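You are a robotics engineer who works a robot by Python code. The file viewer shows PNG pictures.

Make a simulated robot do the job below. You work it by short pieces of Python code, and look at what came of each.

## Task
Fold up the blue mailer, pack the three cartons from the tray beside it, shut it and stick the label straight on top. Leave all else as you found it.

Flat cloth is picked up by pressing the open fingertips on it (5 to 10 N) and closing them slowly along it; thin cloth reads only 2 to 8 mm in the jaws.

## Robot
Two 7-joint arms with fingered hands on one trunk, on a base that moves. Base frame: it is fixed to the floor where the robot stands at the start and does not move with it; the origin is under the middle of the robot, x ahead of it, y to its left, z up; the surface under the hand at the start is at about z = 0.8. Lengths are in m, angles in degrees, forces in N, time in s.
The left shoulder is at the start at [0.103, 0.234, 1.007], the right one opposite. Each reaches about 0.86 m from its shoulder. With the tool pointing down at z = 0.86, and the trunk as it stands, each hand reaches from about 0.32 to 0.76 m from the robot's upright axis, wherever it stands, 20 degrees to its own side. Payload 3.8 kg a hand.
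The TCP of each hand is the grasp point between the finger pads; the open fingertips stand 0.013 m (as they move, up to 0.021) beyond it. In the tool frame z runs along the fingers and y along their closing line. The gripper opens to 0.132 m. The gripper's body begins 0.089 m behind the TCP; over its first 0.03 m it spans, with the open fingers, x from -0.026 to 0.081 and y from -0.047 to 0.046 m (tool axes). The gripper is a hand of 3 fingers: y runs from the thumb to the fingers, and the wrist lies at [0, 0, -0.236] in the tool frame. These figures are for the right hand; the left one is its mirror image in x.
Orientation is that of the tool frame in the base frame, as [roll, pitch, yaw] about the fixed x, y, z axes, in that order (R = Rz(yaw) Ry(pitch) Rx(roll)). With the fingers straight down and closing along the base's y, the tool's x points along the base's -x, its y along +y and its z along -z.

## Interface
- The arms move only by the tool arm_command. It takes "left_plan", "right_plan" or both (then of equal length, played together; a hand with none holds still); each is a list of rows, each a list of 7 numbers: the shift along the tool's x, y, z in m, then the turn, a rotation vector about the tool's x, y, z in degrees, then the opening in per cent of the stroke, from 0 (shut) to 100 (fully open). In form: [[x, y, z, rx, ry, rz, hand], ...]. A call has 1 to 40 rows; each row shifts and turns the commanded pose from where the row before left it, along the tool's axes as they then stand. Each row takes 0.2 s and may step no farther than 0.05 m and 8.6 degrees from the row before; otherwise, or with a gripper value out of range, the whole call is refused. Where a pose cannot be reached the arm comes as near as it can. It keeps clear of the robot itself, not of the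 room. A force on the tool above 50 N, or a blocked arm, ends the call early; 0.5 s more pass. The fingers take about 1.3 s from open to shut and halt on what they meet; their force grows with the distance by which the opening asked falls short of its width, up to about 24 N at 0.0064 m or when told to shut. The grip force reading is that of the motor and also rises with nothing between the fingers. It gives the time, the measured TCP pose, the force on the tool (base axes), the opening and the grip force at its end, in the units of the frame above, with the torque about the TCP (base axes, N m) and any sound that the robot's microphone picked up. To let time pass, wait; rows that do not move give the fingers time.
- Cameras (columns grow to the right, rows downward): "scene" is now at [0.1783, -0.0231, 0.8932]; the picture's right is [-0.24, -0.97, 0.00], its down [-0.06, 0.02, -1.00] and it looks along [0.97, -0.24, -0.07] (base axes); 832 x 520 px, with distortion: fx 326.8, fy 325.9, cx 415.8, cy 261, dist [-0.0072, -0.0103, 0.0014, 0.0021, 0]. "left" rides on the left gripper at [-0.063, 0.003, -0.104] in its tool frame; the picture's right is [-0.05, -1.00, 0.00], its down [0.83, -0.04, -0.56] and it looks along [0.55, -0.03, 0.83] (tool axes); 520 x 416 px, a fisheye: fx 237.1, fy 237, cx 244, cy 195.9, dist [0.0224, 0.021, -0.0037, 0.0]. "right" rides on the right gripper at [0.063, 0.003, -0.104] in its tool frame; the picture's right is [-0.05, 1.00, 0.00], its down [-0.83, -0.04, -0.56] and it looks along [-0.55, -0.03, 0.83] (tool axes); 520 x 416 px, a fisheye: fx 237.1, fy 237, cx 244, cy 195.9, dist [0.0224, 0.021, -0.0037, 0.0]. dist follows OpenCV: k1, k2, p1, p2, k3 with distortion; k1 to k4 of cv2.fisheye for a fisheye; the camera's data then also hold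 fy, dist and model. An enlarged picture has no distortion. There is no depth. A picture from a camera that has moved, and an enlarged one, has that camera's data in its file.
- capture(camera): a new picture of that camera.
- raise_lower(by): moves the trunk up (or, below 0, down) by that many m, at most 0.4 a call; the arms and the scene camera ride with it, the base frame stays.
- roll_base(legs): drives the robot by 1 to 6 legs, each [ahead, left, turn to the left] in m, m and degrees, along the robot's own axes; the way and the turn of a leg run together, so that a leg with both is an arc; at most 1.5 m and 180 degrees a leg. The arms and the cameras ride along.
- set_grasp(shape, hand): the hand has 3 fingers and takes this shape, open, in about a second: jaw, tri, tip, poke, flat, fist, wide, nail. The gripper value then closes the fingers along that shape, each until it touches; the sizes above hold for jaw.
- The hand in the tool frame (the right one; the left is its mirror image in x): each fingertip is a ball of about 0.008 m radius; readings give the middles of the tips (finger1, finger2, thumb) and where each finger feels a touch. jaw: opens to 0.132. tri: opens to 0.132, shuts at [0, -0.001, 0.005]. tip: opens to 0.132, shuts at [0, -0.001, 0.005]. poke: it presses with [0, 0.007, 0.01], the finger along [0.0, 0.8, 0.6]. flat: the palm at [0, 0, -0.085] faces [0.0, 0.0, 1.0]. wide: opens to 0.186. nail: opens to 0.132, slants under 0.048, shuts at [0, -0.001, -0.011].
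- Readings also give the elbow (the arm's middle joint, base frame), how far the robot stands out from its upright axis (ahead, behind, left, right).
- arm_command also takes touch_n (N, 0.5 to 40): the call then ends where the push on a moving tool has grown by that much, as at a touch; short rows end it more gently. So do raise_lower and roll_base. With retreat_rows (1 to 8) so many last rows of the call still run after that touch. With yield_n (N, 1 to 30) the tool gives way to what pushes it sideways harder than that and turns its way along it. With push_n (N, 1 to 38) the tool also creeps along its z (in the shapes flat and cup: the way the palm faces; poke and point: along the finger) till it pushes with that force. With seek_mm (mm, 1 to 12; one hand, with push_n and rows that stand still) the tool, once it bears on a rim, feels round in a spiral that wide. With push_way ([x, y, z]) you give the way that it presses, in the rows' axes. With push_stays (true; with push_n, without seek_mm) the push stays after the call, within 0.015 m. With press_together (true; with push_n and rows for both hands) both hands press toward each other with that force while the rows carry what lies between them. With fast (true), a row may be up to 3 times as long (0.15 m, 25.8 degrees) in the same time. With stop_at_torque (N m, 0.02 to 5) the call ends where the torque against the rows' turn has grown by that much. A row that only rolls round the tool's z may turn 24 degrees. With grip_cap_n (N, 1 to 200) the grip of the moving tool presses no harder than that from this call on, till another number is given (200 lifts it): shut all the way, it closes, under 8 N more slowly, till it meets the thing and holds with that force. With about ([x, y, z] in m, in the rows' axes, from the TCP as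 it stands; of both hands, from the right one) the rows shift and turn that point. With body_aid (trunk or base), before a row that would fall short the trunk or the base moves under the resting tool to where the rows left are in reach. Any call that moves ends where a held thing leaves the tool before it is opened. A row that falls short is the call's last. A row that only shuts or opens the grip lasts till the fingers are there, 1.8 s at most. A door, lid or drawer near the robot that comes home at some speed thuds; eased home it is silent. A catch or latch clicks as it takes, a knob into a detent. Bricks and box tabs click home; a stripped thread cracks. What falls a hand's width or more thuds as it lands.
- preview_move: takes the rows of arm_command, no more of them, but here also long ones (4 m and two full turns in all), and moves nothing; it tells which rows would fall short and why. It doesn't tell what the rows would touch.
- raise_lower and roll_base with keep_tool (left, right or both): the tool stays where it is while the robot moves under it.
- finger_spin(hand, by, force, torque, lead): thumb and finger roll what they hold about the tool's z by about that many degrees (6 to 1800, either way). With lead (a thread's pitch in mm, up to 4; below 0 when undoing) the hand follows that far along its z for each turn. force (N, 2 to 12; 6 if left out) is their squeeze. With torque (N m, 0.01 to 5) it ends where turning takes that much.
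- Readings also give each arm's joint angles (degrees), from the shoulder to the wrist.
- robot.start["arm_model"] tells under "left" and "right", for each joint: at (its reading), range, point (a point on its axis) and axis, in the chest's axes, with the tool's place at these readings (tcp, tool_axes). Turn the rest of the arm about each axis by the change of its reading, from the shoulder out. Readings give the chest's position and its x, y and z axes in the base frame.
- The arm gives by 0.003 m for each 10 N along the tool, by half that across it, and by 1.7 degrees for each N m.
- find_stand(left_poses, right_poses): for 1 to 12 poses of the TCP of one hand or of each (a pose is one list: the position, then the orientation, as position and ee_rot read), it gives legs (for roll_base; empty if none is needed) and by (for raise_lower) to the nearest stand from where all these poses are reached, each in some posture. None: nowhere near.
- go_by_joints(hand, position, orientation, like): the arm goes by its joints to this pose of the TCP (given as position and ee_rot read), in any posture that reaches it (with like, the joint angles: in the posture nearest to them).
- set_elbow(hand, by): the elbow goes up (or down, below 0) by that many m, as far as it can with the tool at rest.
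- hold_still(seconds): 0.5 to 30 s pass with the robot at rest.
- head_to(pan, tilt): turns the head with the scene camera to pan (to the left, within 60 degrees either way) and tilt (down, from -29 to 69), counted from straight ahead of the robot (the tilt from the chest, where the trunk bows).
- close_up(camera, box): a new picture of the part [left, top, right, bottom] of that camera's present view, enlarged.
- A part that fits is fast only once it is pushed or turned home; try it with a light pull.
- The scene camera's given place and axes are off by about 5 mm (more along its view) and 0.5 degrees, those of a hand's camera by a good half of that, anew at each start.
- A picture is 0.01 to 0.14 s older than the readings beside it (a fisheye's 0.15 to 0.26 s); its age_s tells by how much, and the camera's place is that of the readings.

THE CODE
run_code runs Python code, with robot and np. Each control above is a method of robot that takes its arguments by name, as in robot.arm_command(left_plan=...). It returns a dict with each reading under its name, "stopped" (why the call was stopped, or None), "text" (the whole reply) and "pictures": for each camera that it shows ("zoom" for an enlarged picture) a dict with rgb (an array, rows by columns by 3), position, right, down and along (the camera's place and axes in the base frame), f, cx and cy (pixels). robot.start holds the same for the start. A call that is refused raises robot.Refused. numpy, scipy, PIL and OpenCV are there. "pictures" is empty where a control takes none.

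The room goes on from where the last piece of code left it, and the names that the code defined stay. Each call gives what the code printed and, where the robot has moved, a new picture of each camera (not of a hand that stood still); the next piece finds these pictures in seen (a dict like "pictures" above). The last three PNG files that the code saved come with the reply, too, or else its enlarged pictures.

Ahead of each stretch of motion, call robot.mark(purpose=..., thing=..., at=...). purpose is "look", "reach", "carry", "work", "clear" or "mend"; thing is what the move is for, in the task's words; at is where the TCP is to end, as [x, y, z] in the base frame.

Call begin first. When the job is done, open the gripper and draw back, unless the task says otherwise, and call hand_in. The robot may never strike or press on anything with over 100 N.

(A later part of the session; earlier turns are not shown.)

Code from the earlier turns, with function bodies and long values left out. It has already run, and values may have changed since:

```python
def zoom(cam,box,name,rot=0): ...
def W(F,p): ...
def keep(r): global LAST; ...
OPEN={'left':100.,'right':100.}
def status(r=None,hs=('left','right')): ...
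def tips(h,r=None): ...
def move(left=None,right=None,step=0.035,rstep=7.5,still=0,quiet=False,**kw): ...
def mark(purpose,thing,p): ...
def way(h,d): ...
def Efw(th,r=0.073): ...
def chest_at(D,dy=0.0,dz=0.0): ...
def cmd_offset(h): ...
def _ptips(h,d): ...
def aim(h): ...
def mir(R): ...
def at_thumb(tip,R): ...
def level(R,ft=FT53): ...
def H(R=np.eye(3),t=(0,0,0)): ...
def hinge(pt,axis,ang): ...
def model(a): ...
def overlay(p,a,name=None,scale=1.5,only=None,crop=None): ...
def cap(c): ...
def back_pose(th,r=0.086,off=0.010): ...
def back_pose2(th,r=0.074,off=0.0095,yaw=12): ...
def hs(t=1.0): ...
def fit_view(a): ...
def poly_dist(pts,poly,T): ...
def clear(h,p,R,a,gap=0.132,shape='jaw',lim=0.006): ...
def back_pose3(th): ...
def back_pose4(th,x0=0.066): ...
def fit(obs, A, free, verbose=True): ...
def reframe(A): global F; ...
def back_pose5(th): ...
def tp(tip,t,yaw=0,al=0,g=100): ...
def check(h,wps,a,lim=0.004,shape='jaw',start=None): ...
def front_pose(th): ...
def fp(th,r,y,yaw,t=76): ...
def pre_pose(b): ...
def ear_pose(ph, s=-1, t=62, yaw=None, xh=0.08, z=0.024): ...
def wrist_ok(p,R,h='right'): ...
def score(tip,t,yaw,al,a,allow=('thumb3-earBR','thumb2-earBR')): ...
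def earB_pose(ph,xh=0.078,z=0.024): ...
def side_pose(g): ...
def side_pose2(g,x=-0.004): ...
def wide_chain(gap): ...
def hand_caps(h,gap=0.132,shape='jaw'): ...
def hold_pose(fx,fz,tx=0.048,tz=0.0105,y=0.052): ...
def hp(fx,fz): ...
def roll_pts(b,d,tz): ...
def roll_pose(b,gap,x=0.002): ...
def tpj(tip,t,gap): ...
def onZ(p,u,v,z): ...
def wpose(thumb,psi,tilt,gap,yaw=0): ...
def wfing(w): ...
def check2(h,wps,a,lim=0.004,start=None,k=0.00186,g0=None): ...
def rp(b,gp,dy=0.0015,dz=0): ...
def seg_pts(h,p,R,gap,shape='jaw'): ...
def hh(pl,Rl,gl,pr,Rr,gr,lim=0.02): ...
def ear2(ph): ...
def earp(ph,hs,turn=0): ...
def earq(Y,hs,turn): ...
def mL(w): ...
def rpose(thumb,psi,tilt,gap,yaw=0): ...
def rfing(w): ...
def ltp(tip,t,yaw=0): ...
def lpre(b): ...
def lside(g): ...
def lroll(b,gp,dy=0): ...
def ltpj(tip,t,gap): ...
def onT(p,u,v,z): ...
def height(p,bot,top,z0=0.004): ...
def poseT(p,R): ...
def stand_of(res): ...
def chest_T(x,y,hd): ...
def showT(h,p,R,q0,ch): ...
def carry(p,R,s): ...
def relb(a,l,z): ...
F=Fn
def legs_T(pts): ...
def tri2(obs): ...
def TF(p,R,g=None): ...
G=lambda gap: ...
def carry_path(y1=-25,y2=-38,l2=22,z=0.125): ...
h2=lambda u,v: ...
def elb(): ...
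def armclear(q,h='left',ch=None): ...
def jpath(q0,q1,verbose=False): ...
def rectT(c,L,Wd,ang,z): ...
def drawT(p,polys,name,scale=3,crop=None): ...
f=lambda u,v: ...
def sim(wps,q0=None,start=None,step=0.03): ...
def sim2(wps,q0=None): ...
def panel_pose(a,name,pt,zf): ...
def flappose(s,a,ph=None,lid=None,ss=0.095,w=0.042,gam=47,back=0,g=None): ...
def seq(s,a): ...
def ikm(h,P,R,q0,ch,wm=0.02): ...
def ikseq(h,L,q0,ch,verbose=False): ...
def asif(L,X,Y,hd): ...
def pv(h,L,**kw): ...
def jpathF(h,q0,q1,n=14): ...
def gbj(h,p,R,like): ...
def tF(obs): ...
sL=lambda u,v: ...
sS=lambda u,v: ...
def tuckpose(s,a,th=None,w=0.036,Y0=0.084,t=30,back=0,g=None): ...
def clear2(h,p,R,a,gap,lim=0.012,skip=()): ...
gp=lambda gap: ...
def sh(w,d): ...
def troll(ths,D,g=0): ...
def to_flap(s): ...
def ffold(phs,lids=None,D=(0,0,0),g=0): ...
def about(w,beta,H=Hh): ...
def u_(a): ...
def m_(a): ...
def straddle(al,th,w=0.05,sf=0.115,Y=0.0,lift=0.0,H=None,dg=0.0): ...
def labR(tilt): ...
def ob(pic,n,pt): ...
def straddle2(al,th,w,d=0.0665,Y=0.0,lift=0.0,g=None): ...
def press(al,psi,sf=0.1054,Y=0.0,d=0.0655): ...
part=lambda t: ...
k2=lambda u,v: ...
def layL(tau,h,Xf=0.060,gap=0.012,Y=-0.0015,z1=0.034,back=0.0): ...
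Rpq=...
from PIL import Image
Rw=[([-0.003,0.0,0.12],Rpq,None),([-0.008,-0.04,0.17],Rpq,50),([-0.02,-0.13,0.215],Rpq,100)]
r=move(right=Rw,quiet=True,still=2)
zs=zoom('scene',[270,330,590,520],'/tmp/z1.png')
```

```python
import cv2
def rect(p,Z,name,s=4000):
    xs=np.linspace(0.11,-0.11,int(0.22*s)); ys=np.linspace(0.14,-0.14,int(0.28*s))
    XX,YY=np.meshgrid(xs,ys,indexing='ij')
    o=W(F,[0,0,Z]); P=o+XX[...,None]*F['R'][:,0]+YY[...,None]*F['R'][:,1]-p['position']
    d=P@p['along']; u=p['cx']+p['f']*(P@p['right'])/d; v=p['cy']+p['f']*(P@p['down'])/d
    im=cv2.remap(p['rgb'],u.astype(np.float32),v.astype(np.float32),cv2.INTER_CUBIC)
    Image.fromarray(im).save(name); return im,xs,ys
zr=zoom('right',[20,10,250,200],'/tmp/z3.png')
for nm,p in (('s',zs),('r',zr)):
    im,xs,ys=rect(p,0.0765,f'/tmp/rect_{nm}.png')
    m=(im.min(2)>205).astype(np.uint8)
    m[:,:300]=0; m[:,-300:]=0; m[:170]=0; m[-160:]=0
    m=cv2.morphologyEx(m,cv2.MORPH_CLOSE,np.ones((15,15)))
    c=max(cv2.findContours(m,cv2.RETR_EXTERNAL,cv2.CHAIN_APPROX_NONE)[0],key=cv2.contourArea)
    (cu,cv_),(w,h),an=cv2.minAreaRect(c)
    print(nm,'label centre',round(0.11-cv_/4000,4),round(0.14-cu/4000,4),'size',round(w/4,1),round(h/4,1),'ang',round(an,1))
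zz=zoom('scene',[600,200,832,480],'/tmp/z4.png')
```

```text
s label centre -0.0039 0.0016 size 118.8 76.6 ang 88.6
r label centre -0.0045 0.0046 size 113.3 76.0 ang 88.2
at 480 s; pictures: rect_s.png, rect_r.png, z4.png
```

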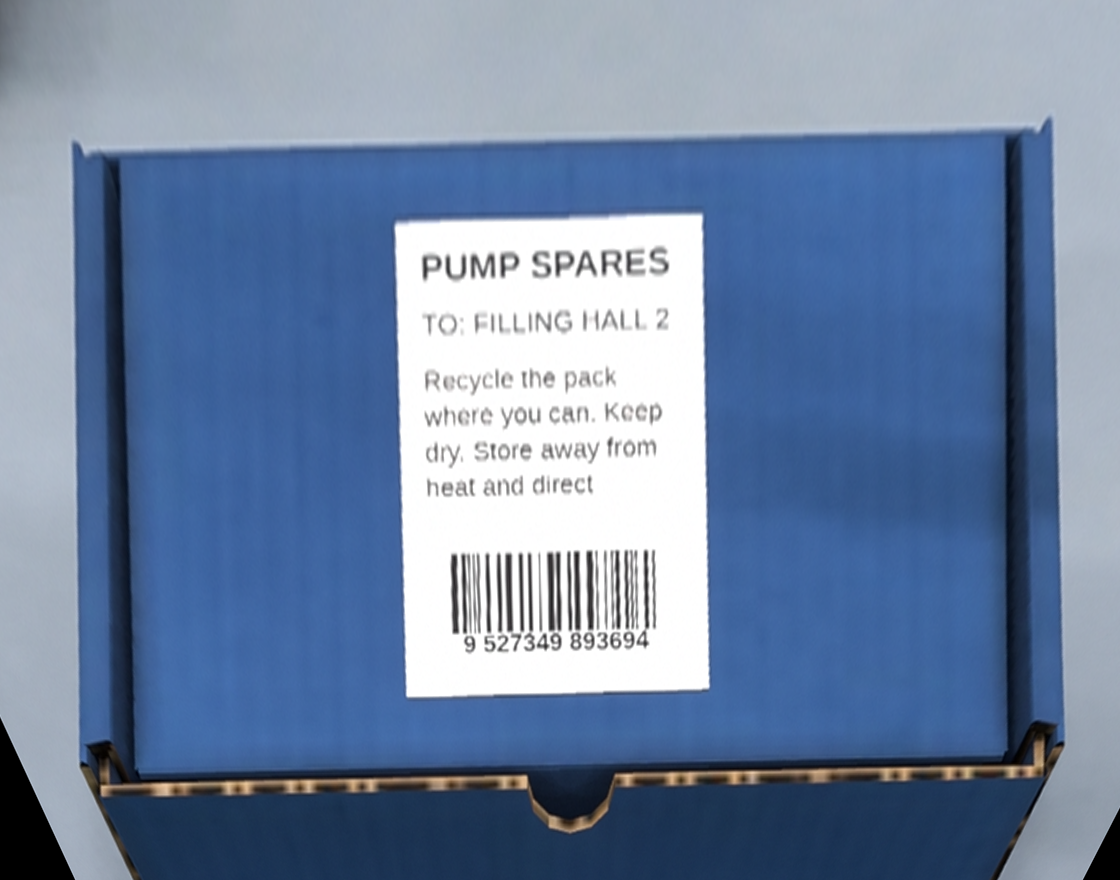

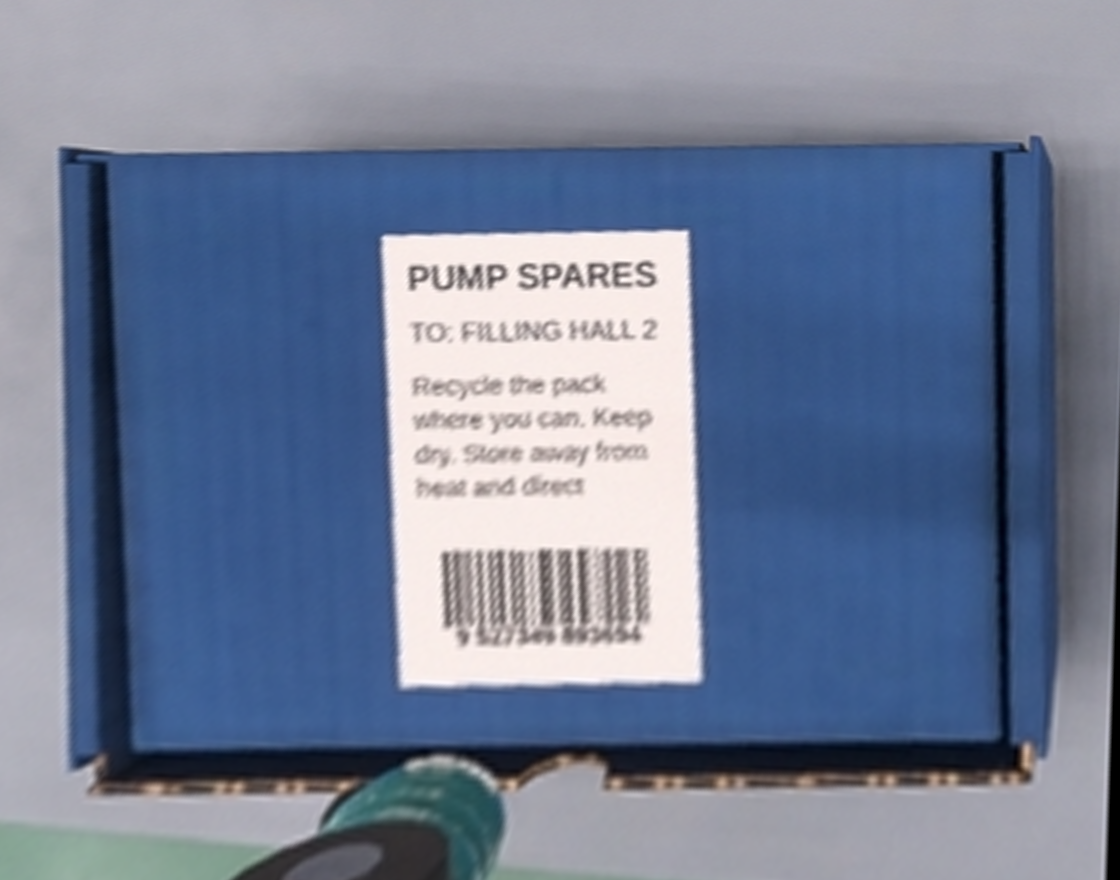

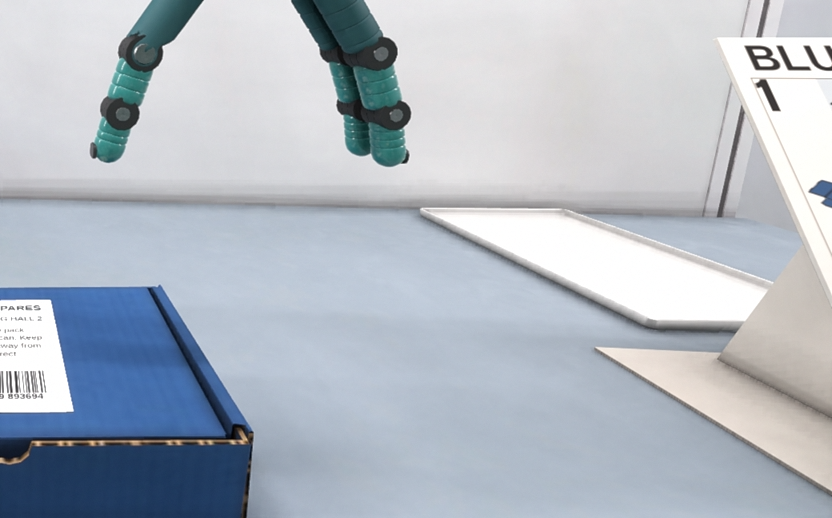

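```python
import os,glob
fs=sorted(glob.glob('/tmp/*.png')+glob.glob('*.png'),key=os.path.getmtime)
print([ (f,Image.open(f).size) for f in fs[:40]])
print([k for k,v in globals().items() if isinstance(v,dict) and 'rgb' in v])
```

```text
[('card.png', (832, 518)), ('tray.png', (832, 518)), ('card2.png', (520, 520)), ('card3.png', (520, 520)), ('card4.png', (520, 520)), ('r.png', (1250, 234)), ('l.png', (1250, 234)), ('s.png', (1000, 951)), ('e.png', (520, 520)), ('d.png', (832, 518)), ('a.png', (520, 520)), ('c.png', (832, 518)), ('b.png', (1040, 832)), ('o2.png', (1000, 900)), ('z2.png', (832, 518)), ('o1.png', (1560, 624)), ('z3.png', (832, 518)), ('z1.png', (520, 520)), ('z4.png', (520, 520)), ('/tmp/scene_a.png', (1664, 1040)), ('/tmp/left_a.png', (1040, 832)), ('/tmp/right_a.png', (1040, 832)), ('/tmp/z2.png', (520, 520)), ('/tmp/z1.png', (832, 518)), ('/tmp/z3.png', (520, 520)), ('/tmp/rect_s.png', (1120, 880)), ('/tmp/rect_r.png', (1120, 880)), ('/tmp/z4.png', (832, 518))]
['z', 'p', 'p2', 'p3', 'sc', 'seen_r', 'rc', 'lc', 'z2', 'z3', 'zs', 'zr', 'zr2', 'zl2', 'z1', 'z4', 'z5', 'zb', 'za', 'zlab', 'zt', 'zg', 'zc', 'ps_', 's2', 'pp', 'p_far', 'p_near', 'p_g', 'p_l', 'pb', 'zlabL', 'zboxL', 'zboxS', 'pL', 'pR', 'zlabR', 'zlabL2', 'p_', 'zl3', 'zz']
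at 480 s; pictures: none, as the robot has not moved
```

```python
ims=[Image.open(f).convert('RGB') for f in ('card2.png','card3.png','card4.png')]
o=Image.new('RGB',(1560,520))
for i,m in enumerate(ims): o.paste(m,(520*i,0))
o.save('/tmp/cards.png'); Image.open('card.png').save('/tmp/card0.png')
```

```text
at 480 s; pictures: cards.png, card0.png
```

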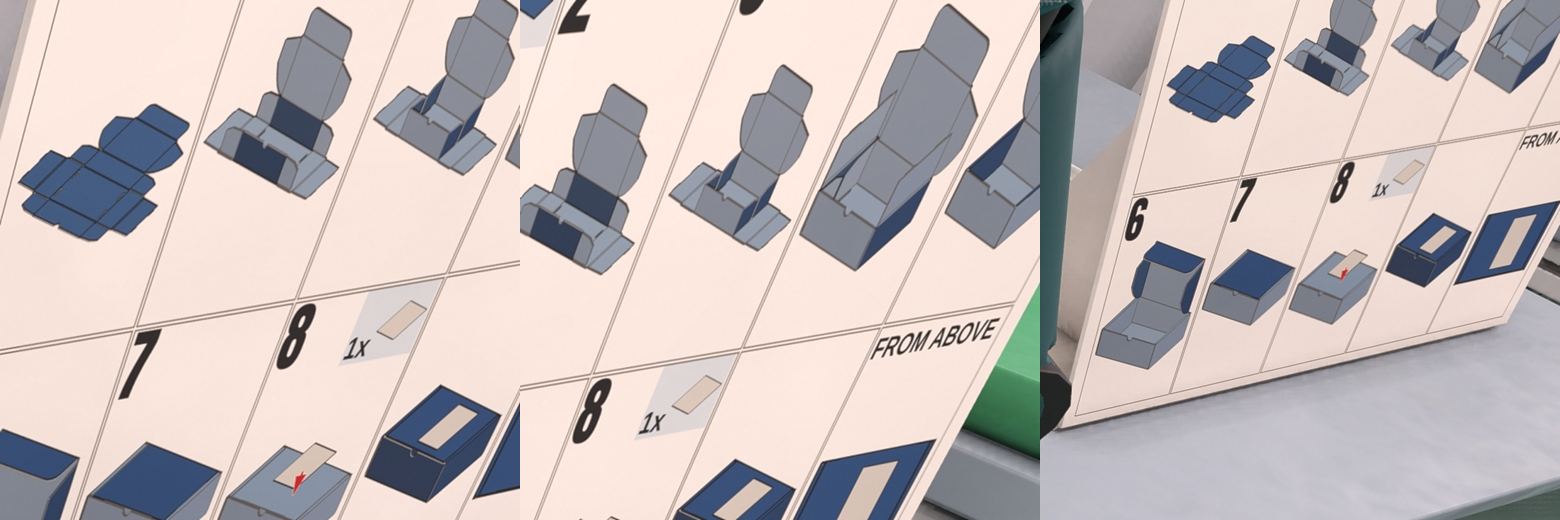

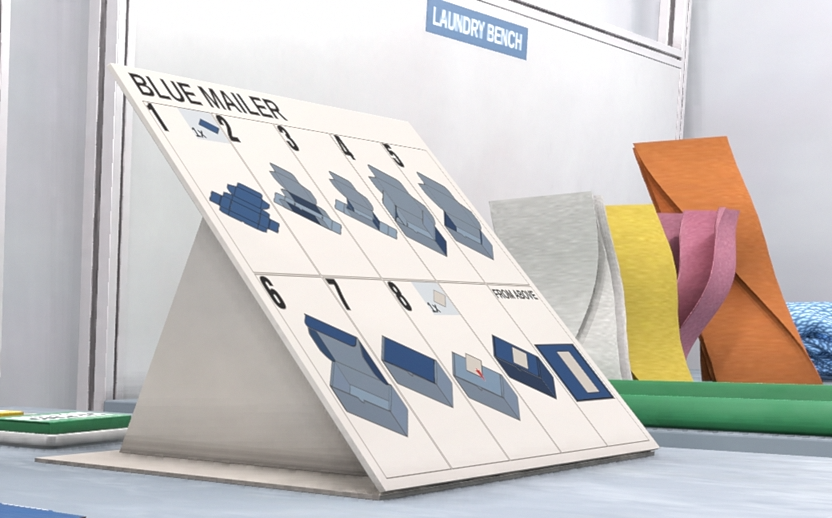

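Request:
hand_in()

```text
Handed in.
```

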